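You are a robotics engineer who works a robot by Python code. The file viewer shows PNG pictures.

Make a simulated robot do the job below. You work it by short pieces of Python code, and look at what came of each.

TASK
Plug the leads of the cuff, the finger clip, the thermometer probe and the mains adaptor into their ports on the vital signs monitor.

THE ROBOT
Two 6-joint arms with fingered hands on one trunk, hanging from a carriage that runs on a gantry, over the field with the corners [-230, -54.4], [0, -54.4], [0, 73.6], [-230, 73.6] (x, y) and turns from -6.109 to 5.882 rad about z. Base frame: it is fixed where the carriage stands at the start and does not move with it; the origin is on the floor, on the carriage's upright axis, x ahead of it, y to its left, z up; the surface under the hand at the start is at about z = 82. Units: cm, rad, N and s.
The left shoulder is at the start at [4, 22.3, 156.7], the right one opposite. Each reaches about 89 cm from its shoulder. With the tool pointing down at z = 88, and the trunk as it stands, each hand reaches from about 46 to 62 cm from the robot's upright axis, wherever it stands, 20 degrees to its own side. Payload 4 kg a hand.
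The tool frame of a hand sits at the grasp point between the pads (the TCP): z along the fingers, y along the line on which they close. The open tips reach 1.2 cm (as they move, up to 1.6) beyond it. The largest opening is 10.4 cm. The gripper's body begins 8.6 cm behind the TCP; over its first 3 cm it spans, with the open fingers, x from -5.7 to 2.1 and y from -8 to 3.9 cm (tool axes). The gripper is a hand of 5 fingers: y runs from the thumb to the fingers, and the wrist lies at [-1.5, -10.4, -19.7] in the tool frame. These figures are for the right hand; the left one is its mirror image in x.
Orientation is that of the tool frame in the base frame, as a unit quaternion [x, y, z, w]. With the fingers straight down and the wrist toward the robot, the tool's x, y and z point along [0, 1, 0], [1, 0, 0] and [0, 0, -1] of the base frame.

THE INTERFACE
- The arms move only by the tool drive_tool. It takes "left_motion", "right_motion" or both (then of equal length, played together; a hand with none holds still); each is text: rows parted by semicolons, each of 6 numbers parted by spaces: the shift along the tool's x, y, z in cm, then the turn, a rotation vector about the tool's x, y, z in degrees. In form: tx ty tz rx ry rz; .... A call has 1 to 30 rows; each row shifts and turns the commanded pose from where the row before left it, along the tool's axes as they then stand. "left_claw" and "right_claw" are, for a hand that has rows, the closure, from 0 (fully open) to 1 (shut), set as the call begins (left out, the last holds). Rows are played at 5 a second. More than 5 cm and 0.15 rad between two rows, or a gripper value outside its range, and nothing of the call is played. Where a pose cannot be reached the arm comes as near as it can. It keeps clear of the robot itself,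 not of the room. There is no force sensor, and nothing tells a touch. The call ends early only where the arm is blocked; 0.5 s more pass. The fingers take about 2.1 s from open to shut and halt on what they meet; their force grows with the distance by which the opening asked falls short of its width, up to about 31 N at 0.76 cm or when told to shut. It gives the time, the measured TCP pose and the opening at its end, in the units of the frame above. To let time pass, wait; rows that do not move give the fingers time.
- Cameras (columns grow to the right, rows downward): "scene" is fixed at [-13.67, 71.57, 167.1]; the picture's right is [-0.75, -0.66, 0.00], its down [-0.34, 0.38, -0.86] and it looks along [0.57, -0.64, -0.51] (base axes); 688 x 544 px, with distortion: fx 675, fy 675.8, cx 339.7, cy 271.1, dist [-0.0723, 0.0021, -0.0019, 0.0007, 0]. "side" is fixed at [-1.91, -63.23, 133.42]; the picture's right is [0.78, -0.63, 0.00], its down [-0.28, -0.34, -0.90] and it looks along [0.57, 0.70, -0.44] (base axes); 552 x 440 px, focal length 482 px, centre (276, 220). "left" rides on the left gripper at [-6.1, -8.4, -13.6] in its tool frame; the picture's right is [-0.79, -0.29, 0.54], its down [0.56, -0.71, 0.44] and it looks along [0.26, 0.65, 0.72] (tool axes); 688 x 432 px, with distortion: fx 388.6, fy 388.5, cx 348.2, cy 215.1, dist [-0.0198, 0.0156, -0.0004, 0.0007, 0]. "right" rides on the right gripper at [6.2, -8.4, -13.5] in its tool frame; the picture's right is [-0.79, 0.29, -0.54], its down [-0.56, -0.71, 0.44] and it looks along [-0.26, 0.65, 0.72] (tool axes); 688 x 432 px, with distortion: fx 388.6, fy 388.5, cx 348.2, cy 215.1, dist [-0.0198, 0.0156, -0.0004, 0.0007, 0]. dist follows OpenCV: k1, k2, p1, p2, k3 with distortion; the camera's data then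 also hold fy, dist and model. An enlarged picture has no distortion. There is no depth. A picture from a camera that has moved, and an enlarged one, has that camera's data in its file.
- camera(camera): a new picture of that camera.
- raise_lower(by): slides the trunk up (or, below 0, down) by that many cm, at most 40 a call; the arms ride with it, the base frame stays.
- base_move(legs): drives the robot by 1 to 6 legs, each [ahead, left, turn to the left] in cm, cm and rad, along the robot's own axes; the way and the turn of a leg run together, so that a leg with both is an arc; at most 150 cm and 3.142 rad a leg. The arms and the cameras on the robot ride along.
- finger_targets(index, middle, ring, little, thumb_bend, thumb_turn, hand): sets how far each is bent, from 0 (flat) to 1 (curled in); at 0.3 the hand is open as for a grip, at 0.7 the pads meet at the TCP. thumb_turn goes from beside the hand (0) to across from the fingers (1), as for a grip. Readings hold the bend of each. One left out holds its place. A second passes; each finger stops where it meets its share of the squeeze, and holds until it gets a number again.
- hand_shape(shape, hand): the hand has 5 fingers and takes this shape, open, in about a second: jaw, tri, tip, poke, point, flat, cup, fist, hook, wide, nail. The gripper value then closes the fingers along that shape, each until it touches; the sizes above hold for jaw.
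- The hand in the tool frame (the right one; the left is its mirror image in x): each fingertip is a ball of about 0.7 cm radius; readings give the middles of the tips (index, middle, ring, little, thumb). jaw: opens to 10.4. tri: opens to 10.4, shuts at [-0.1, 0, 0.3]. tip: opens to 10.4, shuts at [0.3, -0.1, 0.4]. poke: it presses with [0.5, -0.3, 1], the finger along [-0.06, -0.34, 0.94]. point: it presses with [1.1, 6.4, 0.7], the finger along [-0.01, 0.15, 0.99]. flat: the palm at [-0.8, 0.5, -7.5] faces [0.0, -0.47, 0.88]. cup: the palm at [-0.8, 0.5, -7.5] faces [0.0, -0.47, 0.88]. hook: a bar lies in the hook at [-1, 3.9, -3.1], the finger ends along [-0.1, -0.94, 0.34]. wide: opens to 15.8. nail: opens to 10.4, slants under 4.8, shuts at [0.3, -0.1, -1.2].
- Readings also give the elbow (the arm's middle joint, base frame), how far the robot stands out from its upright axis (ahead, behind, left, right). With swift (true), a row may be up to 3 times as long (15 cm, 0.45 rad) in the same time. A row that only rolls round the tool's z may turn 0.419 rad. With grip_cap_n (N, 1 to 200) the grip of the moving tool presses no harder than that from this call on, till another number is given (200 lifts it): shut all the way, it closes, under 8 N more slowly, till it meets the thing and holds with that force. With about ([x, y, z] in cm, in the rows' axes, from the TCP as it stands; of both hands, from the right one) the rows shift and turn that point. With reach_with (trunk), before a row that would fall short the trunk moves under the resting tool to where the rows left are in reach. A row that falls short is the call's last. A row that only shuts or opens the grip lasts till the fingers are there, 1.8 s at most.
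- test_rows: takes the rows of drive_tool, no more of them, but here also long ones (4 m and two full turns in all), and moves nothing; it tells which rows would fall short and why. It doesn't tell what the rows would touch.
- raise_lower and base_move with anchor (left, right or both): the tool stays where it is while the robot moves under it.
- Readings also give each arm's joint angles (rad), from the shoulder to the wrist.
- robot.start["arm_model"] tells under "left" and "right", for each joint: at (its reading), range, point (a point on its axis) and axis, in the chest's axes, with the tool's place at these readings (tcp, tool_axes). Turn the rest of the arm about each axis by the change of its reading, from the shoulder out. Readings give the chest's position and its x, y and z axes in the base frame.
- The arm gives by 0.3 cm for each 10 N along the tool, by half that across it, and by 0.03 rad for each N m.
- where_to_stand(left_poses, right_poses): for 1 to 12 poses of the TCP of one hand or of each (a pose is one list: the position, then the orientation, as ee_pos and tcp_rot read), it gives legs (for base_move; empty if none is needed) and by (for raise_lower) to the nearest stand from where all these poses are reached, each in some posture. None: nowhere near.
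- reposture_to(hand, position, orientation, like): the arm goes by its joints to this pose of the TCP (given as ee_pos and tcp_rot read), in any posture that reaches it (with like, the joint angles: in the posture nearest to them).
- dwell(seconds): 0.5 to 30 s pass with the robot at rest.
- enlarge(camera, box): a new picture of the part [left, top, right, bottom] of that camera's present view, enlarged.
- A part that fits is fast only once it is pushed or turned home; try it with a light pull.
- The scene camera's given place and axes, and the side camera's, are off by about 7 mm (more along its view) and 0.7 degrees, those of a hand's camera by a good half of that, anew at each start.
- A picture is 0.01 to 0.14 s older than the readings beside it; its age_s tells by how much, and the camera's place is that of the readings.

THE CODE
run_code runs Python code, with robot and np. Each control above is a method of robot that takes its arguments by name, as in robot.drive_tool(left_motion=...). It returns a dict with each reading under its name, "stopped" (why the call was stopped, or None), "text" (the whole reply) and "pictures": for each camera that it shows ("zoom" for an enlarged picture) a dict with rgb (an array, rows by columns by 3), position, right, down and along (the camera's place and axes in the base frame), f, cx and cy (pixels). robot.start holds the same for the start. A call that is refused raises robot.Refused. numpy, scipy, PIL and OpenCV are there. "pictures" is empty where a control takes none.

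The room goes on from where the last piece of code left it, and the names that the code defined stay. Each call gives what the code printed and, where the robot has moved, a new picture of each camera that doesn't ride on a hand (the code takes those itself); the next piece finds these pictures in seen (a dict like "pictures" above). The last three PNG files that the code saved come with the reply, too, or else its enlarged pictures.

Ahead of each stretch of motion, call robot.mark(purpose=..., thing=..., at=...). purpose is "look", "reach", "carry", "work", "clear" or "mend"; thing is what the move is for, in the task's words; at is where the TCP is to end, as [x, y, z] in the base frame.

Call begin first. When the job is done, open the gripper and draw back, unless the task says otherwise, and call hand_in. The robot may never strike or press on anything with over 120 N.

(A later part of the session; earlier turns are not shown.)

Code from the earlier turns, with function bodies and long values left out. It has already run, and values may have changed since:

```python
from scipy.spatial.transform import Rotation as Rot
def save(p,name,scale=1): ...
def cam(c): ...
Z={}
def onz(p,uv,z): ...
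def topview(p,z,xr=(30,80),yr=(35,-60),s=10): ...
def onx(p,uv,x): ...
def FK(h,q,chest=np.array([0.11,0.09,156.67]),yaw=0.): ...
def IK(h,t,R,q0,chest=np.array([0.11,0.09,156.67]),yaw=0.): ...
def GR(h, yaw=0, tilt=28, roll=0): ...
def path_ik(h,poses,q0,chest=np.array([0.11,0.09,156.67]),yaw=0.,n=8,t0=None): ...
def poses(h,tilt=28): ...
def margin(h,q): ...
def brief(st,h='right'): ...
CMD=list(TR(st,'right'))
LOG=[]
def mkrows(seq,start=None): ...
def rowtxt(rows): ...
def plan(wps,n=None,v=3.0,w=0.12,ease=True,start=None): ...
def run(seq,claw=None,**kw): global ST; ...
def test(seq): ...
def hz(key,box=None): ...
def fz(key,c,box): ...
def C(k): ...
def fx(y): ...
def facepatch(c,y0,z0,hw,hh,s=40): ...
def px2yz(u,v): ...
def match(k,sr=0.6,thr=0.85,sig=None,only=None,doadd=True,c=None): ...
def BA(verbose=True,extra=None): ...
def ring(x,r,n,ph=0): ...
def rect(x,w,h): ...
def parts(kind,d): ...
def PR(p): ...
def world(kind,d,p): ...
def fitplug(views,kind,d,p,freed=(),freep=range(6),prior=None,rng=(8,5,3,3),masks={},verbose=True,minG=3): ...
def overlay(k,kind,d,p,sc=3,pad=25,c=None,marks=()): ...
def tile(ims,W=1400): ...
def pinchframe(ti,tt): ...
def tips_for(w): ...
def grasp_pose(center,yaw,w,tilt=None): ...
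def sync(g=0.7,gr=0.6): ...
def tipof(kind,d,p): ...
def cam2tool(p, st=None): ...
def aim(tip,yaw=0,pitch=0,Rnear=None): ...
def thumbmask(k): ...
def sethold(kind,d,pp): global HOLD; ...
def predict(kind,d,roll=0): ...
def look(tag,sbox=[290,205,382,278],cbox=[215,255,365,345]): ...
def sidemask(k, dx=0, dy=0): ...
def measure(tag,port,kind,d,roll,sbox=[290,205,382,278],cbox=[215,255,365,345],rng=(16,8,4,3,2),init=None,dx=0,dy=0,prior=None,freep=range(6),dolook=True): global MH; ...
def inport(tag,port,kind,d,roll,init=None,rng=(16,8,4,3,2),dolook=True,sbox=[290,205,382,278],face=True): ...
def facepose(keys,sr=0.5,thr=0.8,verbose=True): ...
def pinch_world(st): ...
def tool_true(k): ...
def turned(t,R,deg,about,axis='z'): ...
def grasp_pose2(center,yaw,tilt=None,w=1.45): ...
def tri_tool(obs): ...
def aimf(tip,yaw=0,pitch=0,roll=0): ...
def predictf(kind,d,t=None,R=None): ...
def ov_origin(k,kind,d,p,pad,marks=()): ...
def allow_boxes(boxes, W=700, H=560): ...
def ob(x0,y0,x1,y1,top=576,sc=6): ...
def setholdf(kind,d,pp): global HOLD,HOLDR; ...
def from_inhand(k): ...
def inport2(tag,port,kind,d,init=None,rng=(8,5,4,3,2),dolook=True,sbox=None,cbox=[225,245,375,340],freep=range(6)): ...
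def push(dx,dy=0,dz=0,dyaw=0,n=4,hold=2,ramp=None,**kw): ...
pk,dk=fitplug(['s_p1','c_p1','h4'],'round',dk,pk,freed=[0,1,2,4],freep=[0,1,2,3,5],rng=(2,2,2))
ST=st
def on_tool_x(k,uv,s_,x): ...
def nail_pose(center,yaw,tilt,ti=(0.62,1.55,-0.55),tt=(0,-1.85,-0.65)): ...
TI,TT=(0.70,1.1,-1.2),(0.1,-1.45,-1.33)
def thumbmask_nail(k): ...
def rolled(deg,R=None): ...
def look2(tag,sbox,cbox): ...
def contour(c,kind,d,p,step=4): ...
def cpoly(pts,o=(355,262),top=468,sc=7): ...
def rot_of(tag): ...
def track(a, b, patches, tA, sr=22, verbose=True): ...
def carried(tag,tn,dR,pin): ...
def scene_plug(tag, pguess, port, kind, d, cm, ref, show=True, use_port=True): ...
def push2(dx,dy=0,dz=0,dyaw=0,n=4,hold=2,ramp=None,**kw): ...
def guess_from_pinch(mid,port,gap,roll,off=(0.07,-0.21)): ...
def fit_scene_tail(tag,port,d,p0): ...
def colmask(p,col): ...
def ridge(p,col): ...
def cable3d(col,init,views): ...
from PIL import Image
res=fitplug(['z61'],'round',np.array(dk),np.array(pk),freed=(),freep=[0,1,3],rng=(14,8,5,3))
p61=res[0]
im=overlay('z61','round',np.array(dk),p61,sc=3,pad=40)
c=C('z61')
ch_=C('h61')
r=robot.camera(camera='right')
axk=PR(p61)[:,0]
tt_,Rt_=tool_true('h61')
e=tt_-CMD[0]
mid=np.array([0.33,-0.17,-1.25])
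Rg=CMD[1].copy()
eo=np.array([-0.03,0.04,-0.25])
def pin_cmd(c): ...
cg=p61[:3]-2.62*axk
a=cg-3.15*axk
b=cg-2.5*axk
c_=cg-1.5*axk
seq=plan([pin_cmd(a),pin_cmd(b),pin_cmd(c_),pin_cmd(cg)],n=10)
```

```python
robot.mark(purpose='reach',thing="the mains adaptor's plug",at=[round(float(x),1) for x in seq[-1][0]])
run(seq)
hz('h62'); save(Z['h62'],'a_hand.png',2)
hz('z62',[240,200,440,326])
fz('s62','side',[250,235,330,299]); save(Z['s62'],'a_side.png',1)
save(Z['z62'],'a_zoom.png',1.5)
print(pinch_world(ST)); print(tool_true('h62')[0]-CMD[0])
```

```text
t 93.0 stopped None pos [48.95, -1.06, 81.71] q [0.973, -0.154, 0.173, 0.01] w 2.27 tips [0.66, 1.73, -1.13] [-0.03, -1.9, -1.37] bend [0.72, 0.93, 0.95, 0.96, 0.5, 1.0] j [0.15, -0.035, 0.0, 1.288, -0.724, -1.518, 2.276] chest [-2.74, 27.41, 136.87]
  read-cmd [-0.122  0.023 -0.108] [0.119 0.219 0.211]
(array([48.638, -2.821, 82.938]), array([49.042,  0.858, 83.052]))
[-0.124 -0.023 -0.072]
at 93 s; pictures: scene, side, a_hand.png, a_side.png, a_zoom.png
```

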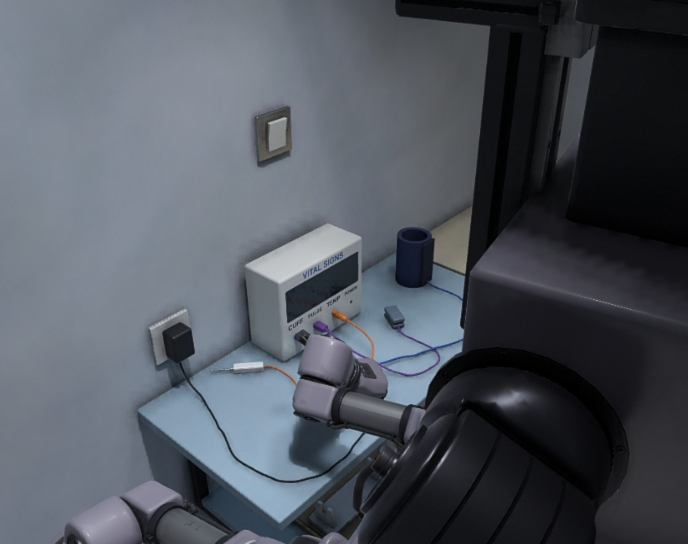

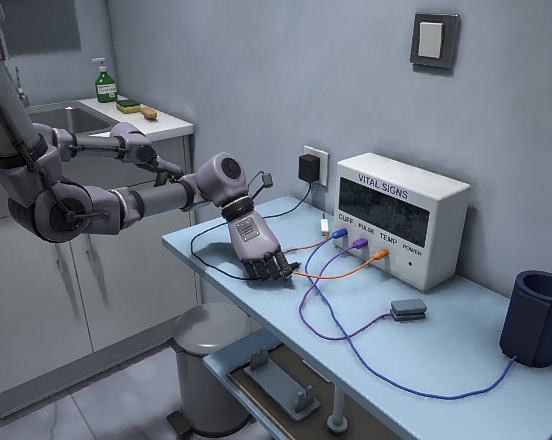

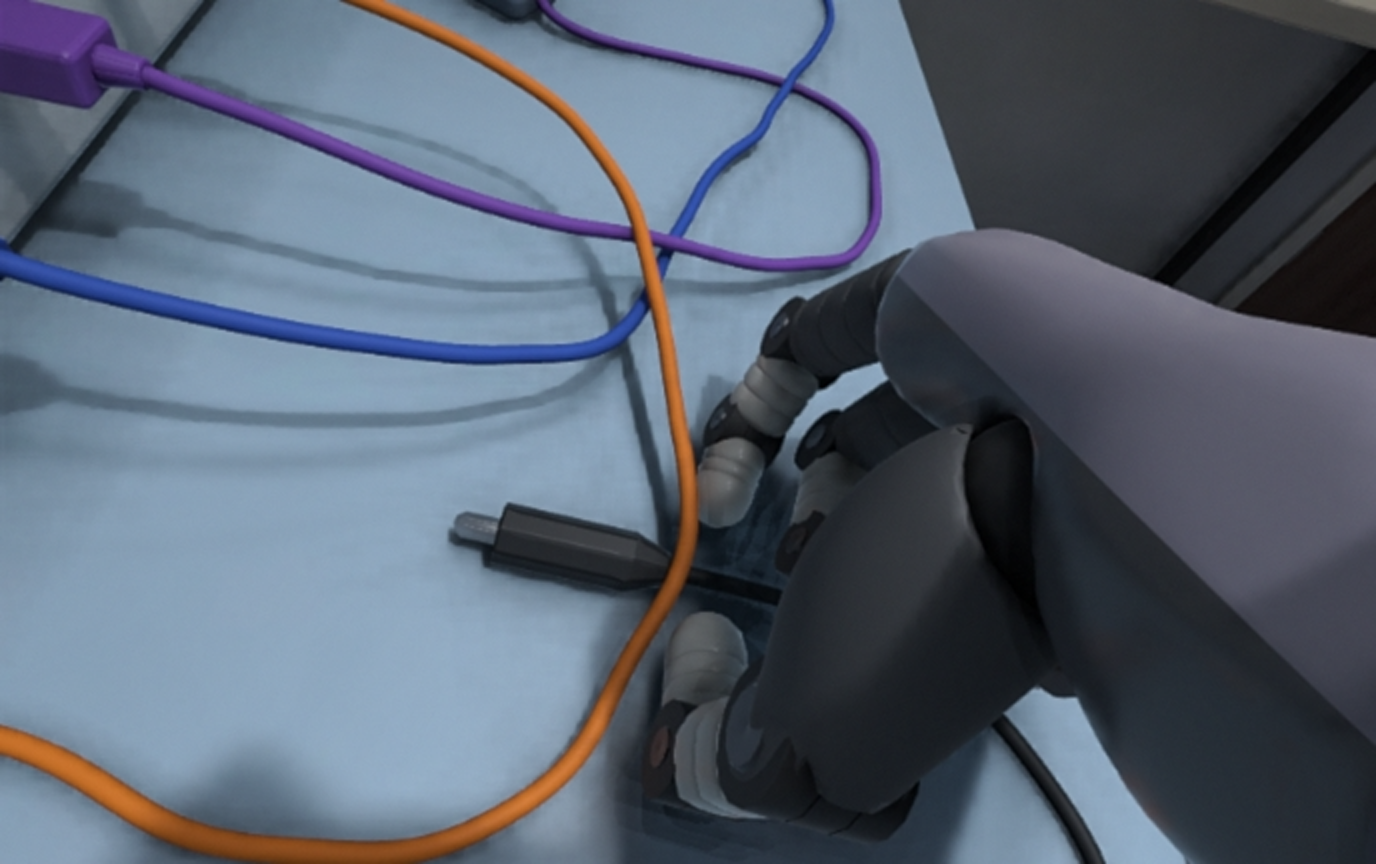

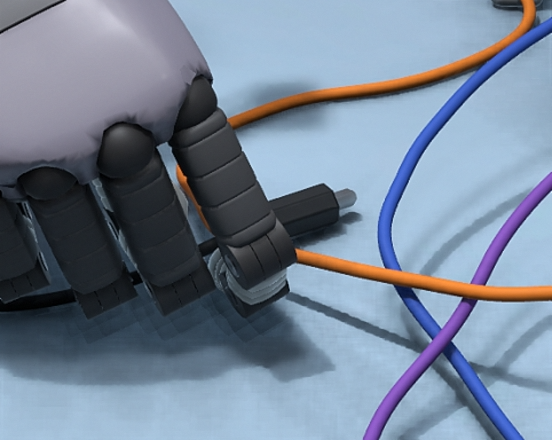

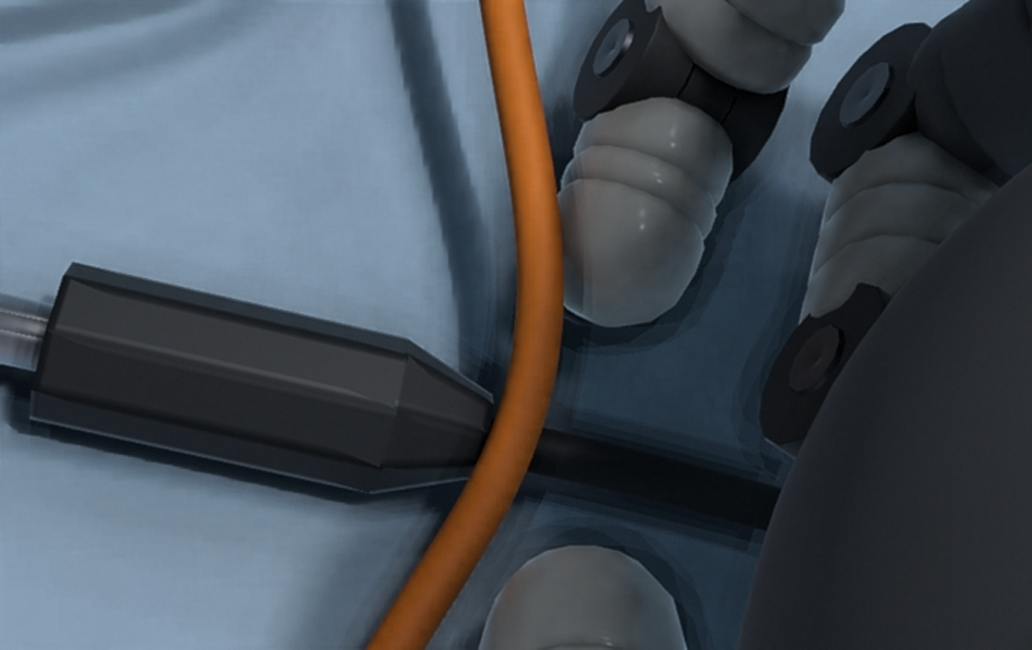

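```python
fz('cp62','scene',[195,335,305,422]); fz('sp62','side',[290,200,365,260])
save(Z['cp62'],'a_scene.png',1.4); save(Z['sp62'],'a_side.png',1.6)
s0=robot.start['pictures']
a=Image.fromarray(s0['scene']['rgb']).crop((195,335,305,422)).resize((688,544),Image.LANCZOS)
b=Image.fromarray(s0['side']['rgb']).crop((290,200,365,260)).resize((680,544),Image.LANCZOS)
W=Image.new('RGB',(1368,544)); W.paste(a,(0,0)); W.paste(b,(688,0)); W.save('a_start.png')
print([k for k in Z.keys()])
```

```text
['s_ports', 's_plugs', 'c_ports', 's_p1', 's_p2', 'c_p1', 'c_p2', 'c_all', 's_all', 'r_ports', 'l_a', 'l_b', 's_mon', 's_lh', 'c_lh', 's_rh', 'c_rh', 'r_b', 'L0', 'R0', 'S0', 'C0', 's_rh2', 'c_rh2', 'h1', 'h1a', 'h1b', 'h1c', 'c_mon', 's_mon2', 's_h1', 'h2', 'h2b', 's_h2', 'h3b', 's_h3', 'h4', 'h4a', 'h4b', 's4', 'h4c', 'h5a', 'h5b', 'h5c', 's5', 'h6a', 'h6b', 'h6c', 's6', 'h7a', 'h7b', 'h7c', 's7', 'h8a', 'h8b', 'h8c', 's8', 'h9a', 'h9b', 'h9c', 's9', 's9w', 'c9', 'h10a', 'h10b', 'h10c', 's10', 'h11a', 'h11b', 'h11c', 's11', 'h12a', 'h12b', 'h12c', 's12', 'h13a', 'h13b', 'h13c', 's13', 'h14a', 'h14b', 'h14c', 's14', 'h15a', 'h15b', 'h15c', 's15', 'h16a', 'h16b', 'h16c', 's16', 'h17a', 'h17b', 'h17c', 's17', 'h18a', 'h18b', 'h18c', 's18', 's18t', 's19', 's19cam', 'c19cam', 'h20', 'h20c', 's20', 's20p', 'c20p', 'h21c', 's21', 'h22a', 'h22b', 'h22c', 's22', 'h23a', 'h23b', 'h23c', 's23', 'h24a', 'h24b', 'h24c', 's24', 'h25a', 'h25b', 'h25c', 's25', 'h26a', 'h26b', 'h26c', 's26', 'h27a', 'h27b', 'h27c', 's27', 's27t', 'c27t', 'h28', 'h28c', 's28', 's28p', 'h28a', 'h29a', 'h29c', 's29', 'h30c', 's31', 'h31', 'c31', 'h31a', 'h31c', 'h32', 'h32c', 's32', 'h33a', 'h33c', 's33', 'h34a', 'h34c', 's34', 'h35a', 'h35c', 's35', 'h36a', 'h36b', 'h36c', 's36', 'c36', 'h37a', 'h37b', 'h37c', 's37',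 'c37', 'h38a', 'h38b', 'h38c', 's38', 'c38', 'h39a', 'h39b', 'h39c', 's39', 'c39', 'h40a', 'h40b', 'h40c', 's40', 'c40', 'h41a', 'h41b', 'h41c', 's41', 'c41', 'h42a', 'h42b', 'h42c', 's42', 'c42', 'h43a', 'h43b', 'h43c', 's43', 'c43', 'h44a', 'h44b', 'h44c', 's44', 'c44', 'h45c', 'h46a', 'h46b', 'h46c', 's46', 'c46', 's46t', 'c46t', 's46k', 'c46k', 'h60', 'h61', 'c61', 's61', 'z61', 'h62', 'z62', 's62', 'cp62', 'sp62']
at 93 s; pictures: a_scene.png, a_side.png, a_start.png
```

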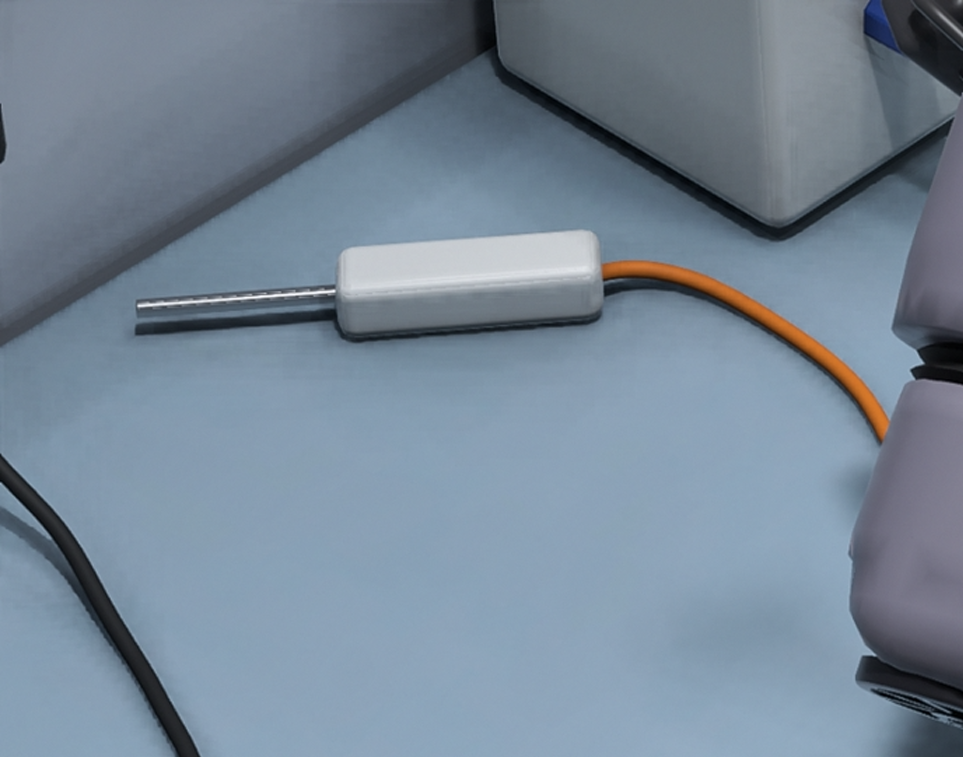

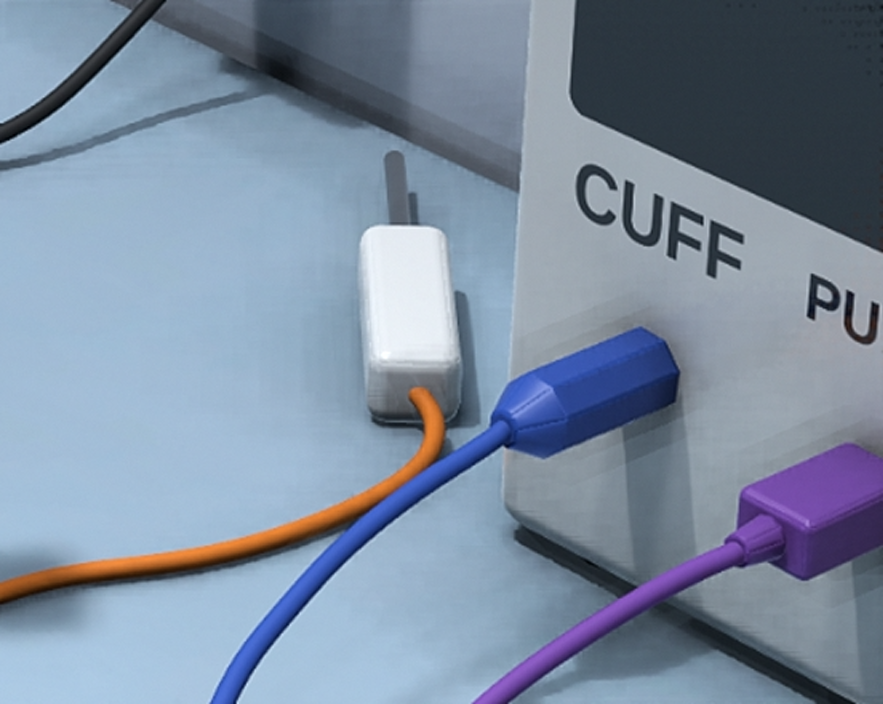

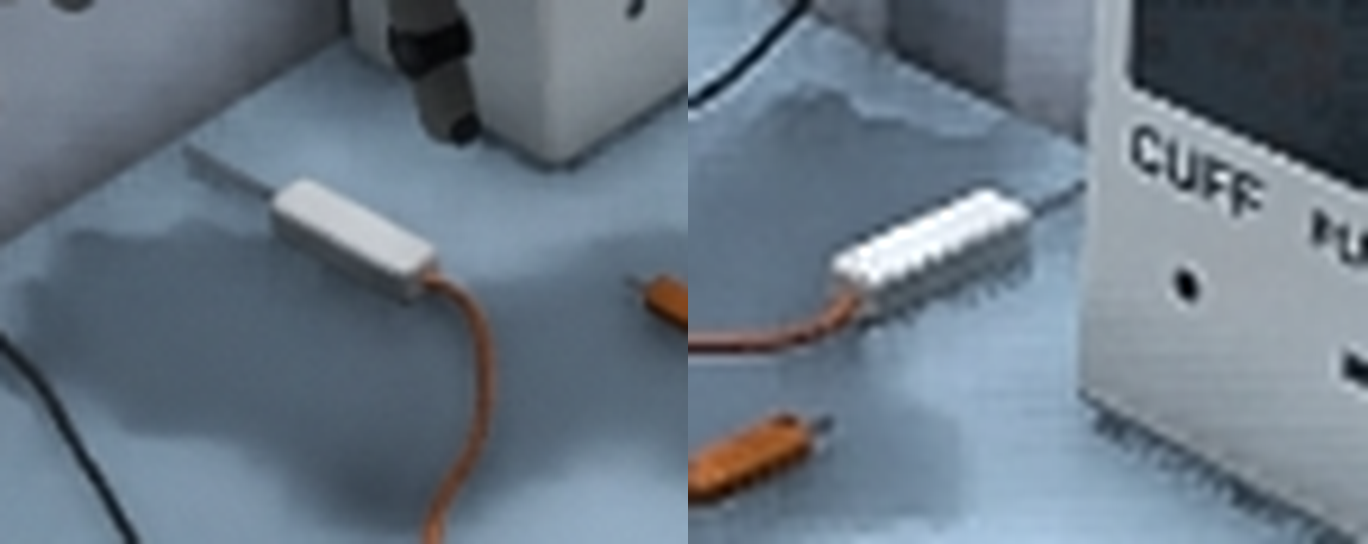

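```python
c=C('cp62')
zt=82.85
tail=onz(c,(603/1.4,272/1.4),zt); tip=onz(c,(137/1.4,308/1.4),zt); fr=onz(c,(337/1.4,292/1.4),zt)
print('now',tail,fr,tip,np.degrees(np.arctan2(*(tip-tail)[[1,0]])))
Z['S00']=dict(Z['S0']) if False else None
print(Z['C0'].keys())
c0=C('C0')
def s2(u,v): return (195+u/688*110-0.5,335+v/544*87-0.5)
tail0=onz(c0,s2(428,275),zt); tip0=onz(c0,s2(186,146),zt); fr0=onz(c0,s2(278,196),zt)
print('start',tail0,fr0,tip0,np.degrees(np.arctan2(*(tip0-tail0)[[1,0]])))
print('body centre shift',(tail+fr)/2-(tail0+fr0)/2)
del Z['S00']
res=fitplug(['z62'],'round',np.array(dk),p61+np.array([1.7,-0.2,0,-3,0,0]),freed=(),freep=[0,1,3],rng=(25,14,8,5,3))
p62=res[0]
Image.fromarray(overlay('z62','round',np.array(dk),p62,sc=2,pad=60)).save('a_hand.png')
```

```text
now [66.947  4.437 82.85 ] [70.961  8.907 82.85 ] [73.929 12.265 82.85 ] 48.26302302083898
dict_keys(['position', 'right', 'down', 'along', 'f', 'cx', 'cy', 'fy', 'dist', 'model', 'age_s', 'rgb', 'cam'])
start [64.393  7.025 82.85 ] [70.751  7.547 82.85 ] [74.876  7.834 82.85 ] 4.411149978749744
body centre shift [ 1.381 -0.614  0.   ]
pose [53.315 -1.436 82.667 -4.153  0.    -1.555] dims [1.167 2.814 0.842 0.55  0.902 0.55  0.16 ] med res 1.13 [('z62', 158)]
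at 93 s; pictures: a_hand.png
```

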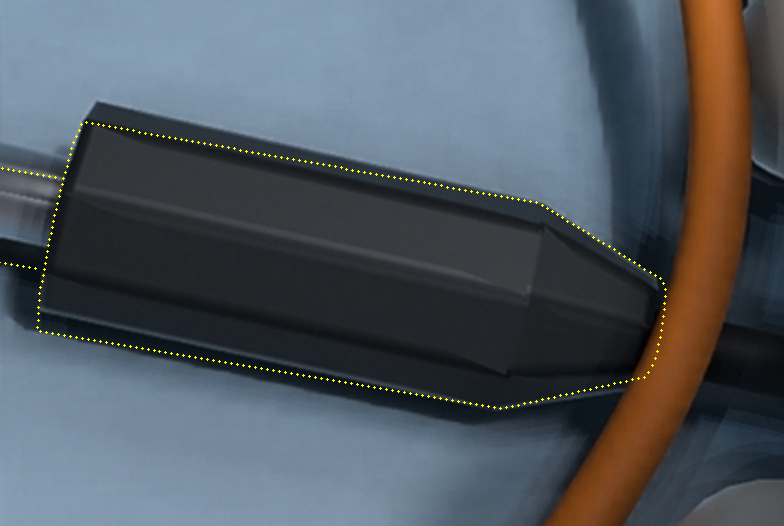

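```python
hz('z63',[205,205,405,331])
res=fitplug(['z63'],'round',np.array(dk),np.array([53.32,-1.52,82.667,-6.3,0,-1.5]),freed=(),freep=[0,1,3],rng=(8,5,3,3))
p63=res[0]
Image.fromarray(overlay('z63','round',np.array(dk),p63,sc=2,pad=60)).save('a_hand.png')
ch_=C('h62')
for uv,z in [((655,290),84.2),((672,390),83.8),((688,480),83.4),((686,550),83.15),((668,595),82.95),((630,660),82.8),((590,740),82.6),((520,805),82.4),((400,852),82.25),((200,835),82.25)]:
    print(np.round(onz(ch_,(uv[0]/2,uv[1]/2),z),2))
print(tool_true('z63')[0]-CMD[0])
```

```text
pose [53.294 -1.576 82.667 -7.342  0.    -1.5  ] dims [1.167 2.814 0.842 0.55  0.902 0.55  0.16 ] med res 1.08 [('z63', 226)]
[50.49 -7.83 84.2 ]
[49.93 -5.09 83.8 ]
[49.45 -2.96 83.4 ]
[49.43 -1.38 83.15]
[49.76 -0.42 82.95]
[50.45  0.94 82.8 ]
[51.09  2.42 82.6 ]
[52.2   3.52 82.4 ]
[54.05  4.29 82.25]
[57.13  4.15 82.25]
[-0.124 -0.023 -0.072]
at 93 s; pictures: a_hand.png
```

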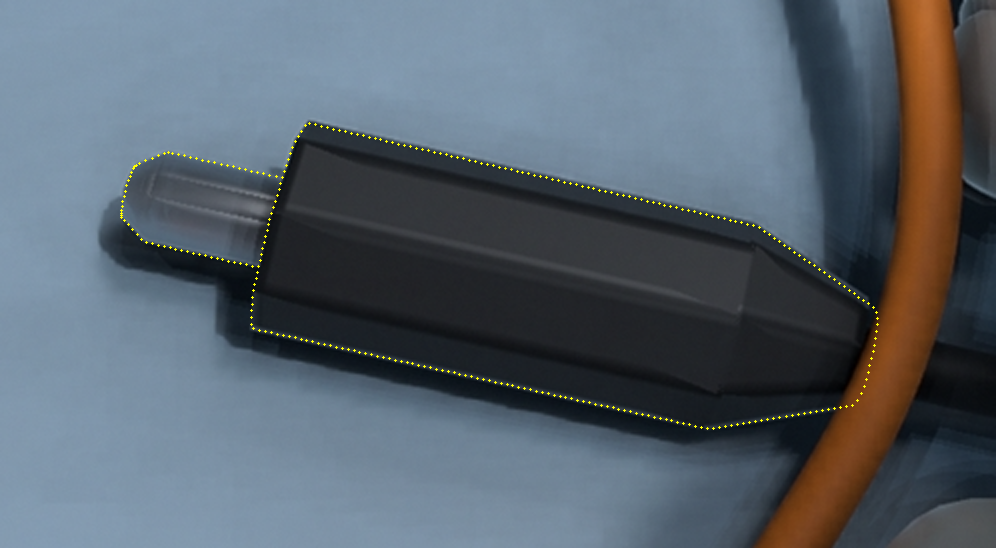

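```python
axk=PR(p63)[:,0]
Rg2=Rot.from_euler('z',-2.9,degrees=True).as_matrix()@Rg
eo=np.array([-0.1,0.0,-0.08])
def pin_cmd(c,R=None):
    R=Rg2 if R is None else R
    return (np.array(c)-R@mid-eo,R)
cur=CMD[0]+CMD[1]@mid+eo; print(cur)
cg=p63[:3]-2.62*axk; print(cg)
a=np.array([cur[0]+0.3,-1.05,83.85])
seq=plan([pin_cmd(a,Rg)],n=3)
robot.mark(purpose='mend',thing="the probe's lead lying over the mains adaptor's plug",at=[round(float(x),1) for x in seq[-1][0]])
run(seq)
hz('h64'); save(Z['h64'],'a_hand.png',2)
hz('z64',[205,205,405,331]); save(Z['z64'],'a_zoom.png',1.5)
fz('s64','side',[260,240,330,296]); save(Z['s64'],'a_side.png',1.5)
print(pinch_world(ST))
```

```text
[48.897 -0.925 83.03 ]
[50.695 -1.241 82.667]
t 93.8 stopped None pos [49.29, -1.32, 82.49] q [0.973, -0.154, 0.172, 0.01] w 2.27 tips [0.66, 1.73, -1.13] [-0.03, -1.9, -1.37] bend [0.72, 0.93, 0.95, 0.96, 0.5, 1.0] j [0.154, -0.03, 0.0, 1.309, -0.717, -1.534, 2.258] chest [-2.75, 27.41, 136.87]
  read-cmd [-0.082 -0.112 -0.148] [0.137 0.33  0.209]
(array([48.981, -3.081, 83.718]), array([49.385,  0.598, 83.832]))
at 94 s; pictures: scene, side, a_hand.png, a_zoom.png, a_side.png
```

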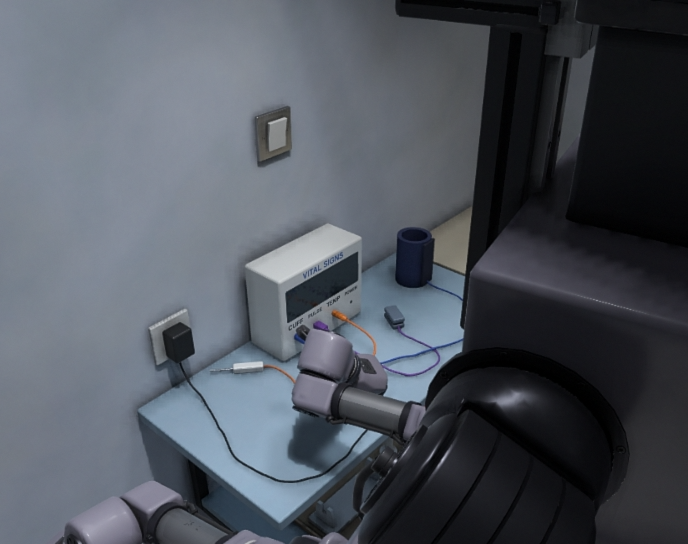

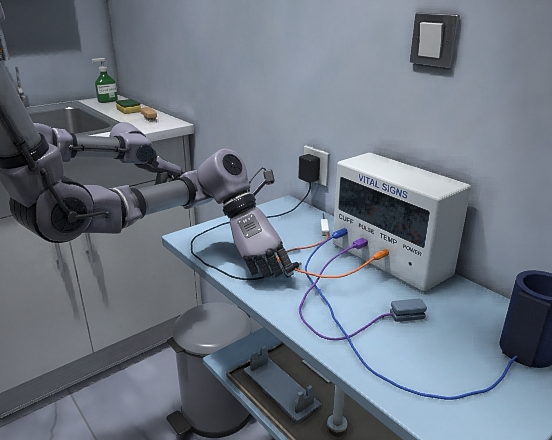

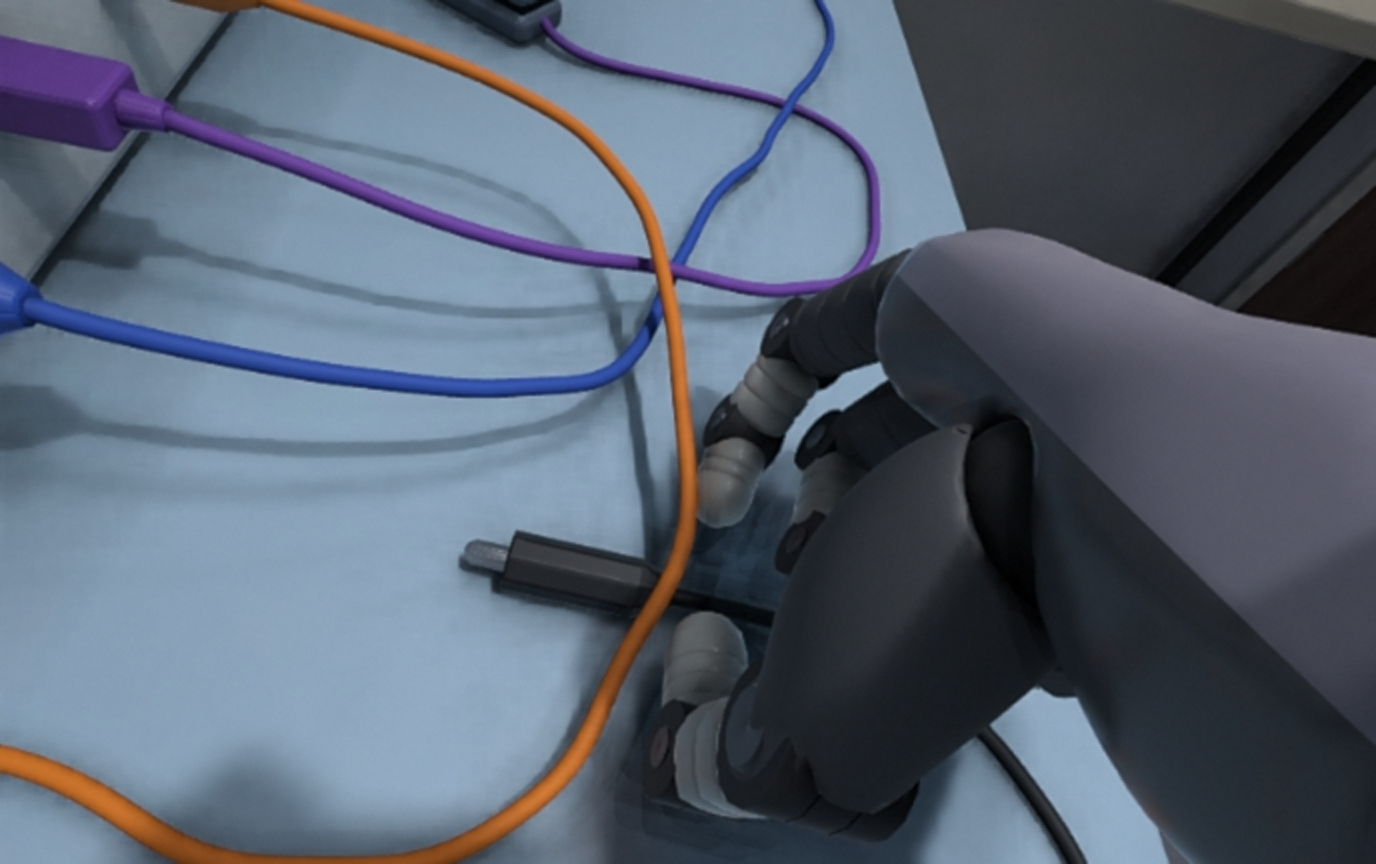

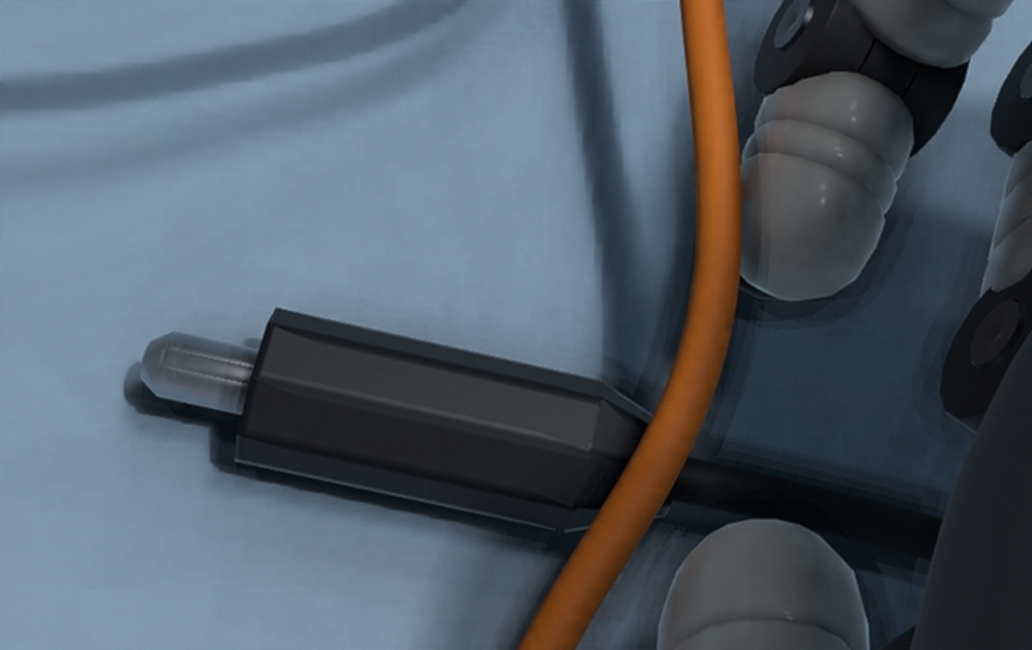

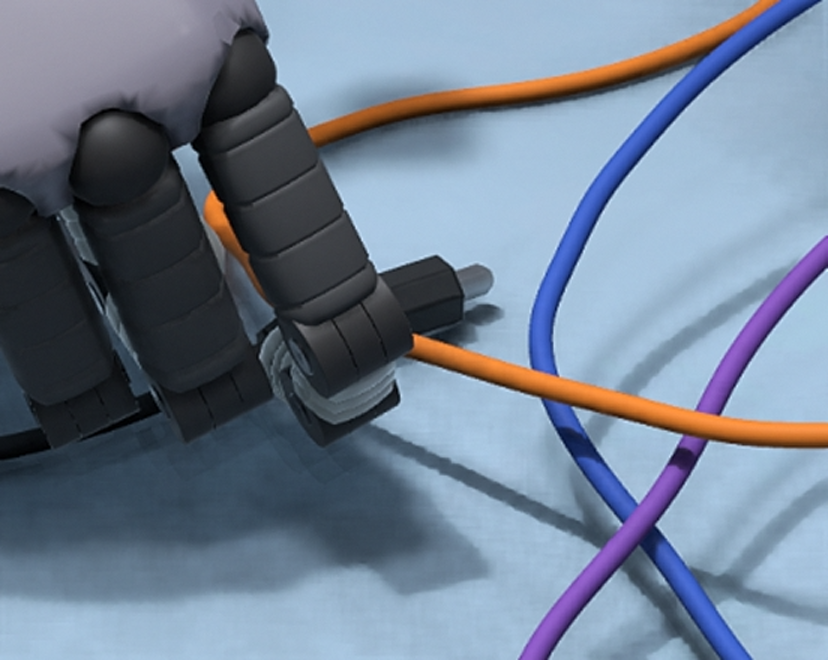

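```python
mk=np.array([[400,200],[480,200],[480,432],[300,432]])
res=fitplug(['z64'],'round',np.array(dk),p63,freed=(),freep=[0,1,3],rng=(10,5,3,3))
p64=res[0]; e64=tool_true('z64')[0]-CMD[0]; print(e64)
axk=PR(p64)[:,0]
cg=p64[:3]-2.6*axk; cg[2]=82.84
a=cg-0.55*axk; a[2]=83.8
b=cg-0.1*axk; b[2]=83.35
eo=np.array([-0.08,-0.04,-0.15])
seq=plan([pin_cmd(a),pin_cmd(b),pin_cmd(cg)],n=6)
for t,R in seq: print(np.round(t+R@mid+eo,2))
robot.mark(purpose='reach',thing="the mains adaptor's plug",at=[round(float(x),1) for x in seq[-1][0]])
run(seq)
hz('h65'); save(Z['h65'],'a_hand.png',2)
hz('z65',[250,205,450,331]); save(Z['z65'],'a_zoom.png',1.5)
fz('s65','side',[260,240,330,296]); save(Z['s65'],'a_side.png',1.5)
print(pinch_world(ST))
```

```text
pose [53.345 -1.523 82.667 -7.293  0.    -1.5  ] dims [1.167 2.814 0.842 0.55  0.902 0.55  0.16 ] med res 1.15 [('z64', 204)]
[-0.128 -0.059 -0.12 ]
[49.48 -1.09 83.79]
[49.81 -1.1  83.8 ]
[50.18 -1.12 83.8 ]
[50.56 -1.16 83.54]
[50.72 -1.19 83.17]
[50.77 -1.19 82.84]
t 95.5 stopped None pos [50.81, -1.39, 81.48] q [0.968, -0.179, 0.175, 0.016] w 2.27 tips [0.66, 1.73, -1.13] [-0.03, -1.9, -1.37] bend [0.72, 0.93, 0.95, 0.96, 0.5, 1.0] j [0.222, -0.024, 0.0, 1.189, -0.712, -1.525, 2.334] chest [-2.74, 27.41, 136.87]
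  read-cmd [-0.103 -0.076 -0.218] [-0.091 -0.027  0.118]
(array([50.402, -3.127, 82.713]), array([50.997,  0.526, 82.815]))
at 95 s; pictures: scene, side, a_hand.png, a_zoom.png, a_side.png
```

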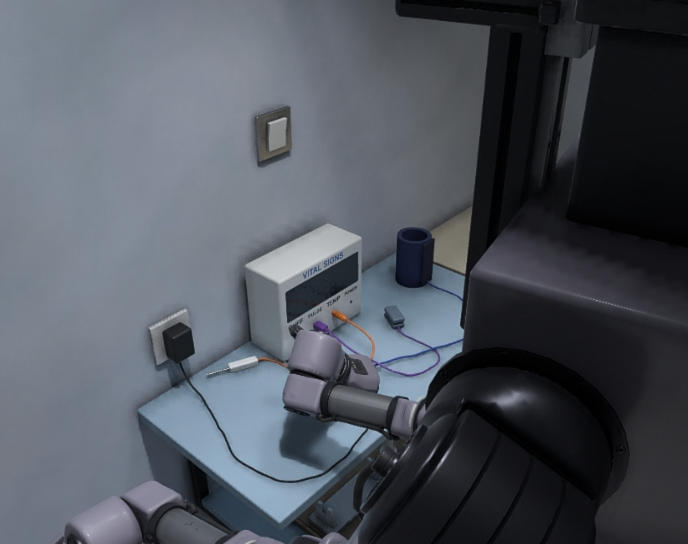

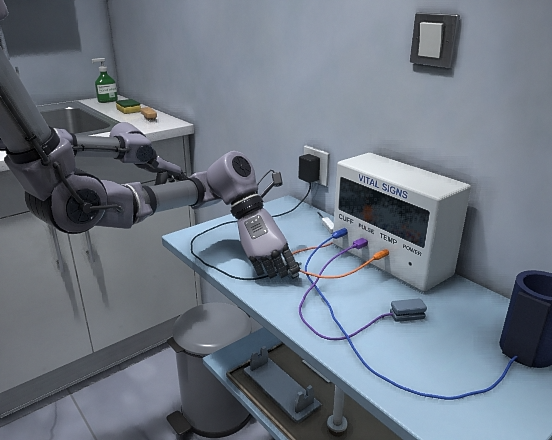

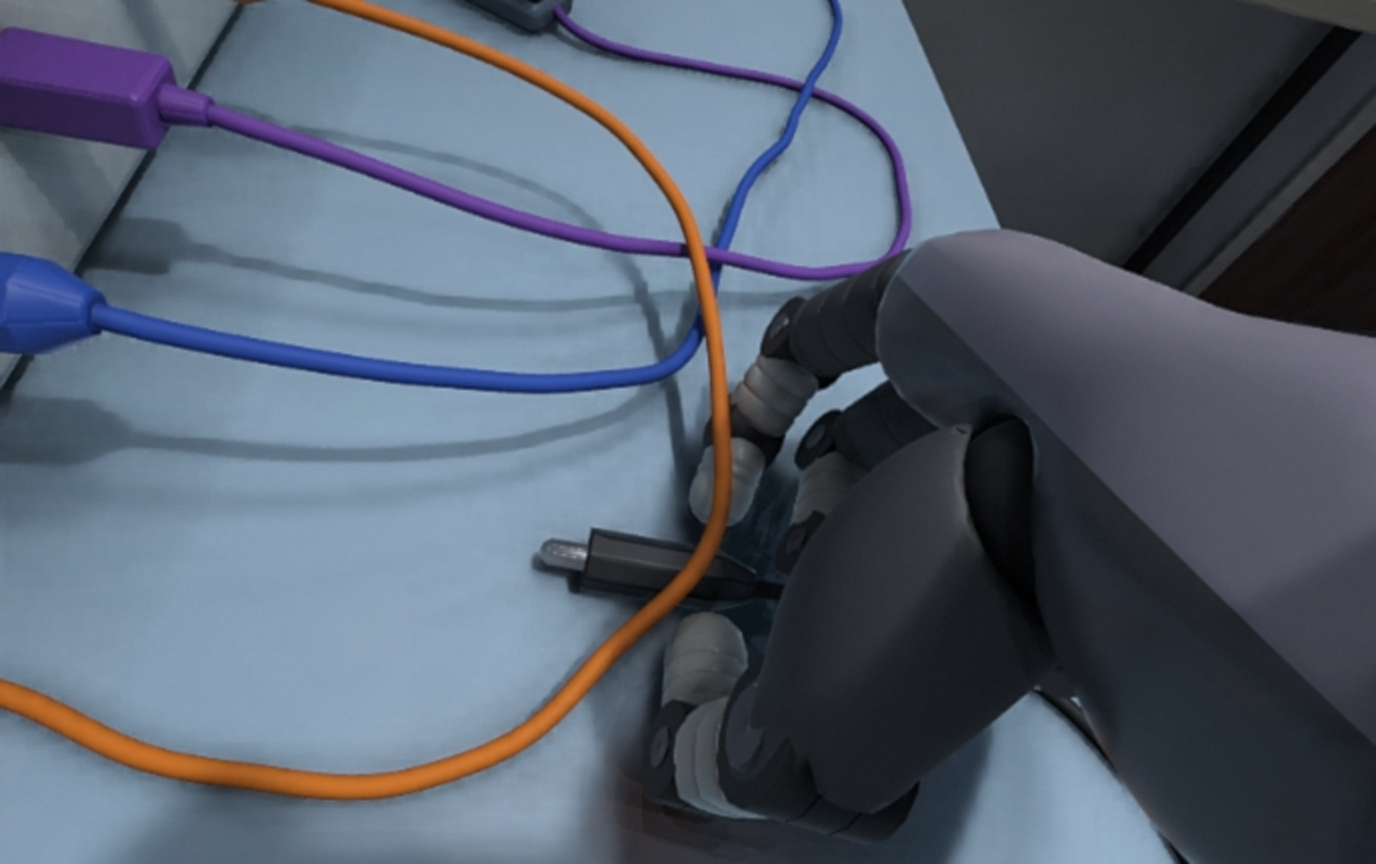

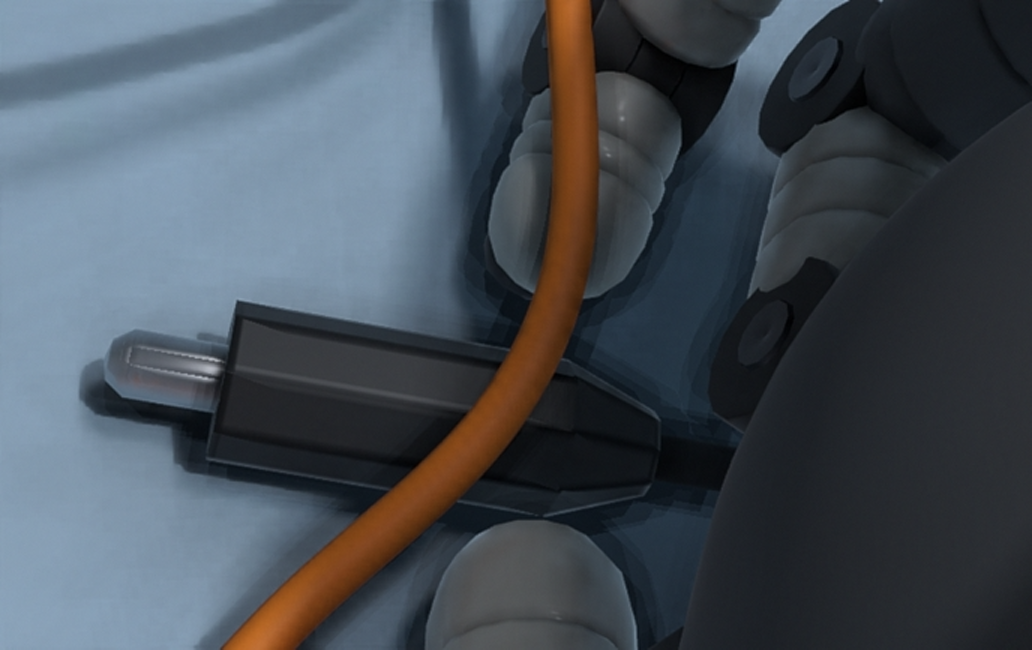

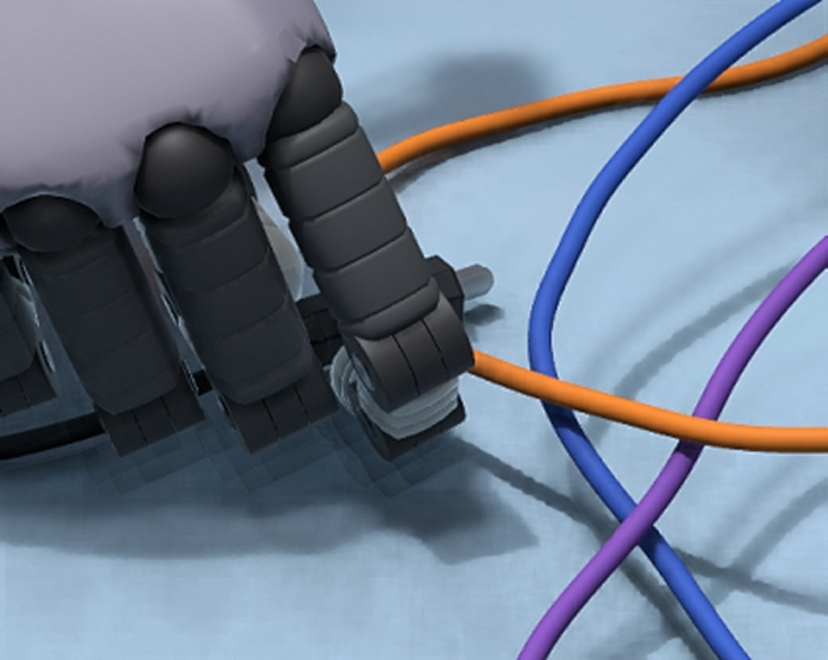

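```python
res=fitplug(['z65'],'round',np.array(dk),p64,freed=(),freep=[0,1,3],rng=(10,5,3,3))
p65=res[0]; tt_,Rt_=tool_true('z65'); print(tt_-CMD[0])
Rk=PR(p65)
for nm,v in [('TI',TI),('TT',TT),('open i',ST['right_fingertips'][0]),('open t',ST['right_fingertips'][4])]:
    w=tt_+Rt_@np.array(v); d=w-p65[:3]
    print(nm,'along',round(d@Rk[:,0],2),'left',round(d@np.array([-Rk[1,0],Rk[0,0],0]),2),'z',round(w[2],2))
for k in ['h32c','h33c','h34c','h35c']:
    print(k,Z[k].get('st',{}).get('right_fingertips') if isinstance(Z[k].get('st',None),dict) else [x for x in Z[k].keys()])
print(LOG[-1] if False else len(LOG))
```

```text
pose [53.265 -1.595 82.667 -7.873  0.    -1.5  ] dims [1.167 2.814 0.842 0.55  0.902 0.55  0.16 ] med res 0.76 [('z65', 207)]
[-0.176 -0.062  0.023]
TI along -2.55 left -1.3 z 83.06
TT along -2.58 left 1.33 z 83.05
open i along -2.7 left -1.91 z 82.96
open t along -2.61 left 1.79 z 83.05
h32c [[0.74, 1.5, -1.21], [-0.97, -0.4, -4.8], [-2.6, -0.65, -5.59], [-4.2, -1.0, -6.18], [0.13, -1.89, -1.39]]
h33c [[0.7, 1.67, -1.28], [-1.02, -0.34, -4.73], [-2.56, -0.68, -5.51], [-4.22, -0.97, -6.07], [0.02, -1.94, -1.31]]
h34c [[0.64, 0.78, -1.29], [-1.0, -0.35, -5.38], [-2.72, -0.74, -6.19], [-4.11, -1.03, -6.7], [0.12, -1.36, -1.39]]
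h35c [[0.68, 0.93, -1.18], [-1.0, -0.36, -5.41], [-2.68, -0.6, -6.21], [-4.17, -0.83, -6.84], [0.08, -1.42, -1.27]]
51
at 95 s; pictures: none, as the robot has not moved
```

```python
t1=CMD[0]+np.array([0.02,0,-0.25]); R1=CMD[1].copy()
robot.mark(purpose='reach',thing="the mains adaptor's plug",at=[round(float(x),1) for x in t1])
run([(t1,R1)]*6,claw=1.0,grip_cap_n=6)
hz('h66'); save(Z['h66'],'a_hand.png',2)
hz('z66',[250,205,450,331]); save(Z['z66'],'a_zoom.png',1.5)
fz('s66','side',[260,240,330,296]); save(Z['s66'],'a_side.png',1.5)
print(pinch_world(ST))
```

```text
t 97.1 stopped None pos [50.85, -1.24, 81.38] q [0.968, -0.179, 0.175, 0.016] w 0.85 tips [0.7, 0.8, -1.16] [-0.01, -1.44, -1.47] bend [0.75, 0.98, 1.0, 1.0, 0.5, 1.0] j [0.223, -0.026, 0.0, 1.182, -0.714, -1.522, 2.337] chest [-2.73, 27.42, 136.88]
  read-cmd [-0.083  0.074 -0.068] [-0.091 -0.027  0.118]
(array([50.794, -2.118, 82.684]), array([50.859,  0.248, 82.801]))
at 97 s; pictures: scene, side, a_hand.png, a_zoom.png, a_side.png
```

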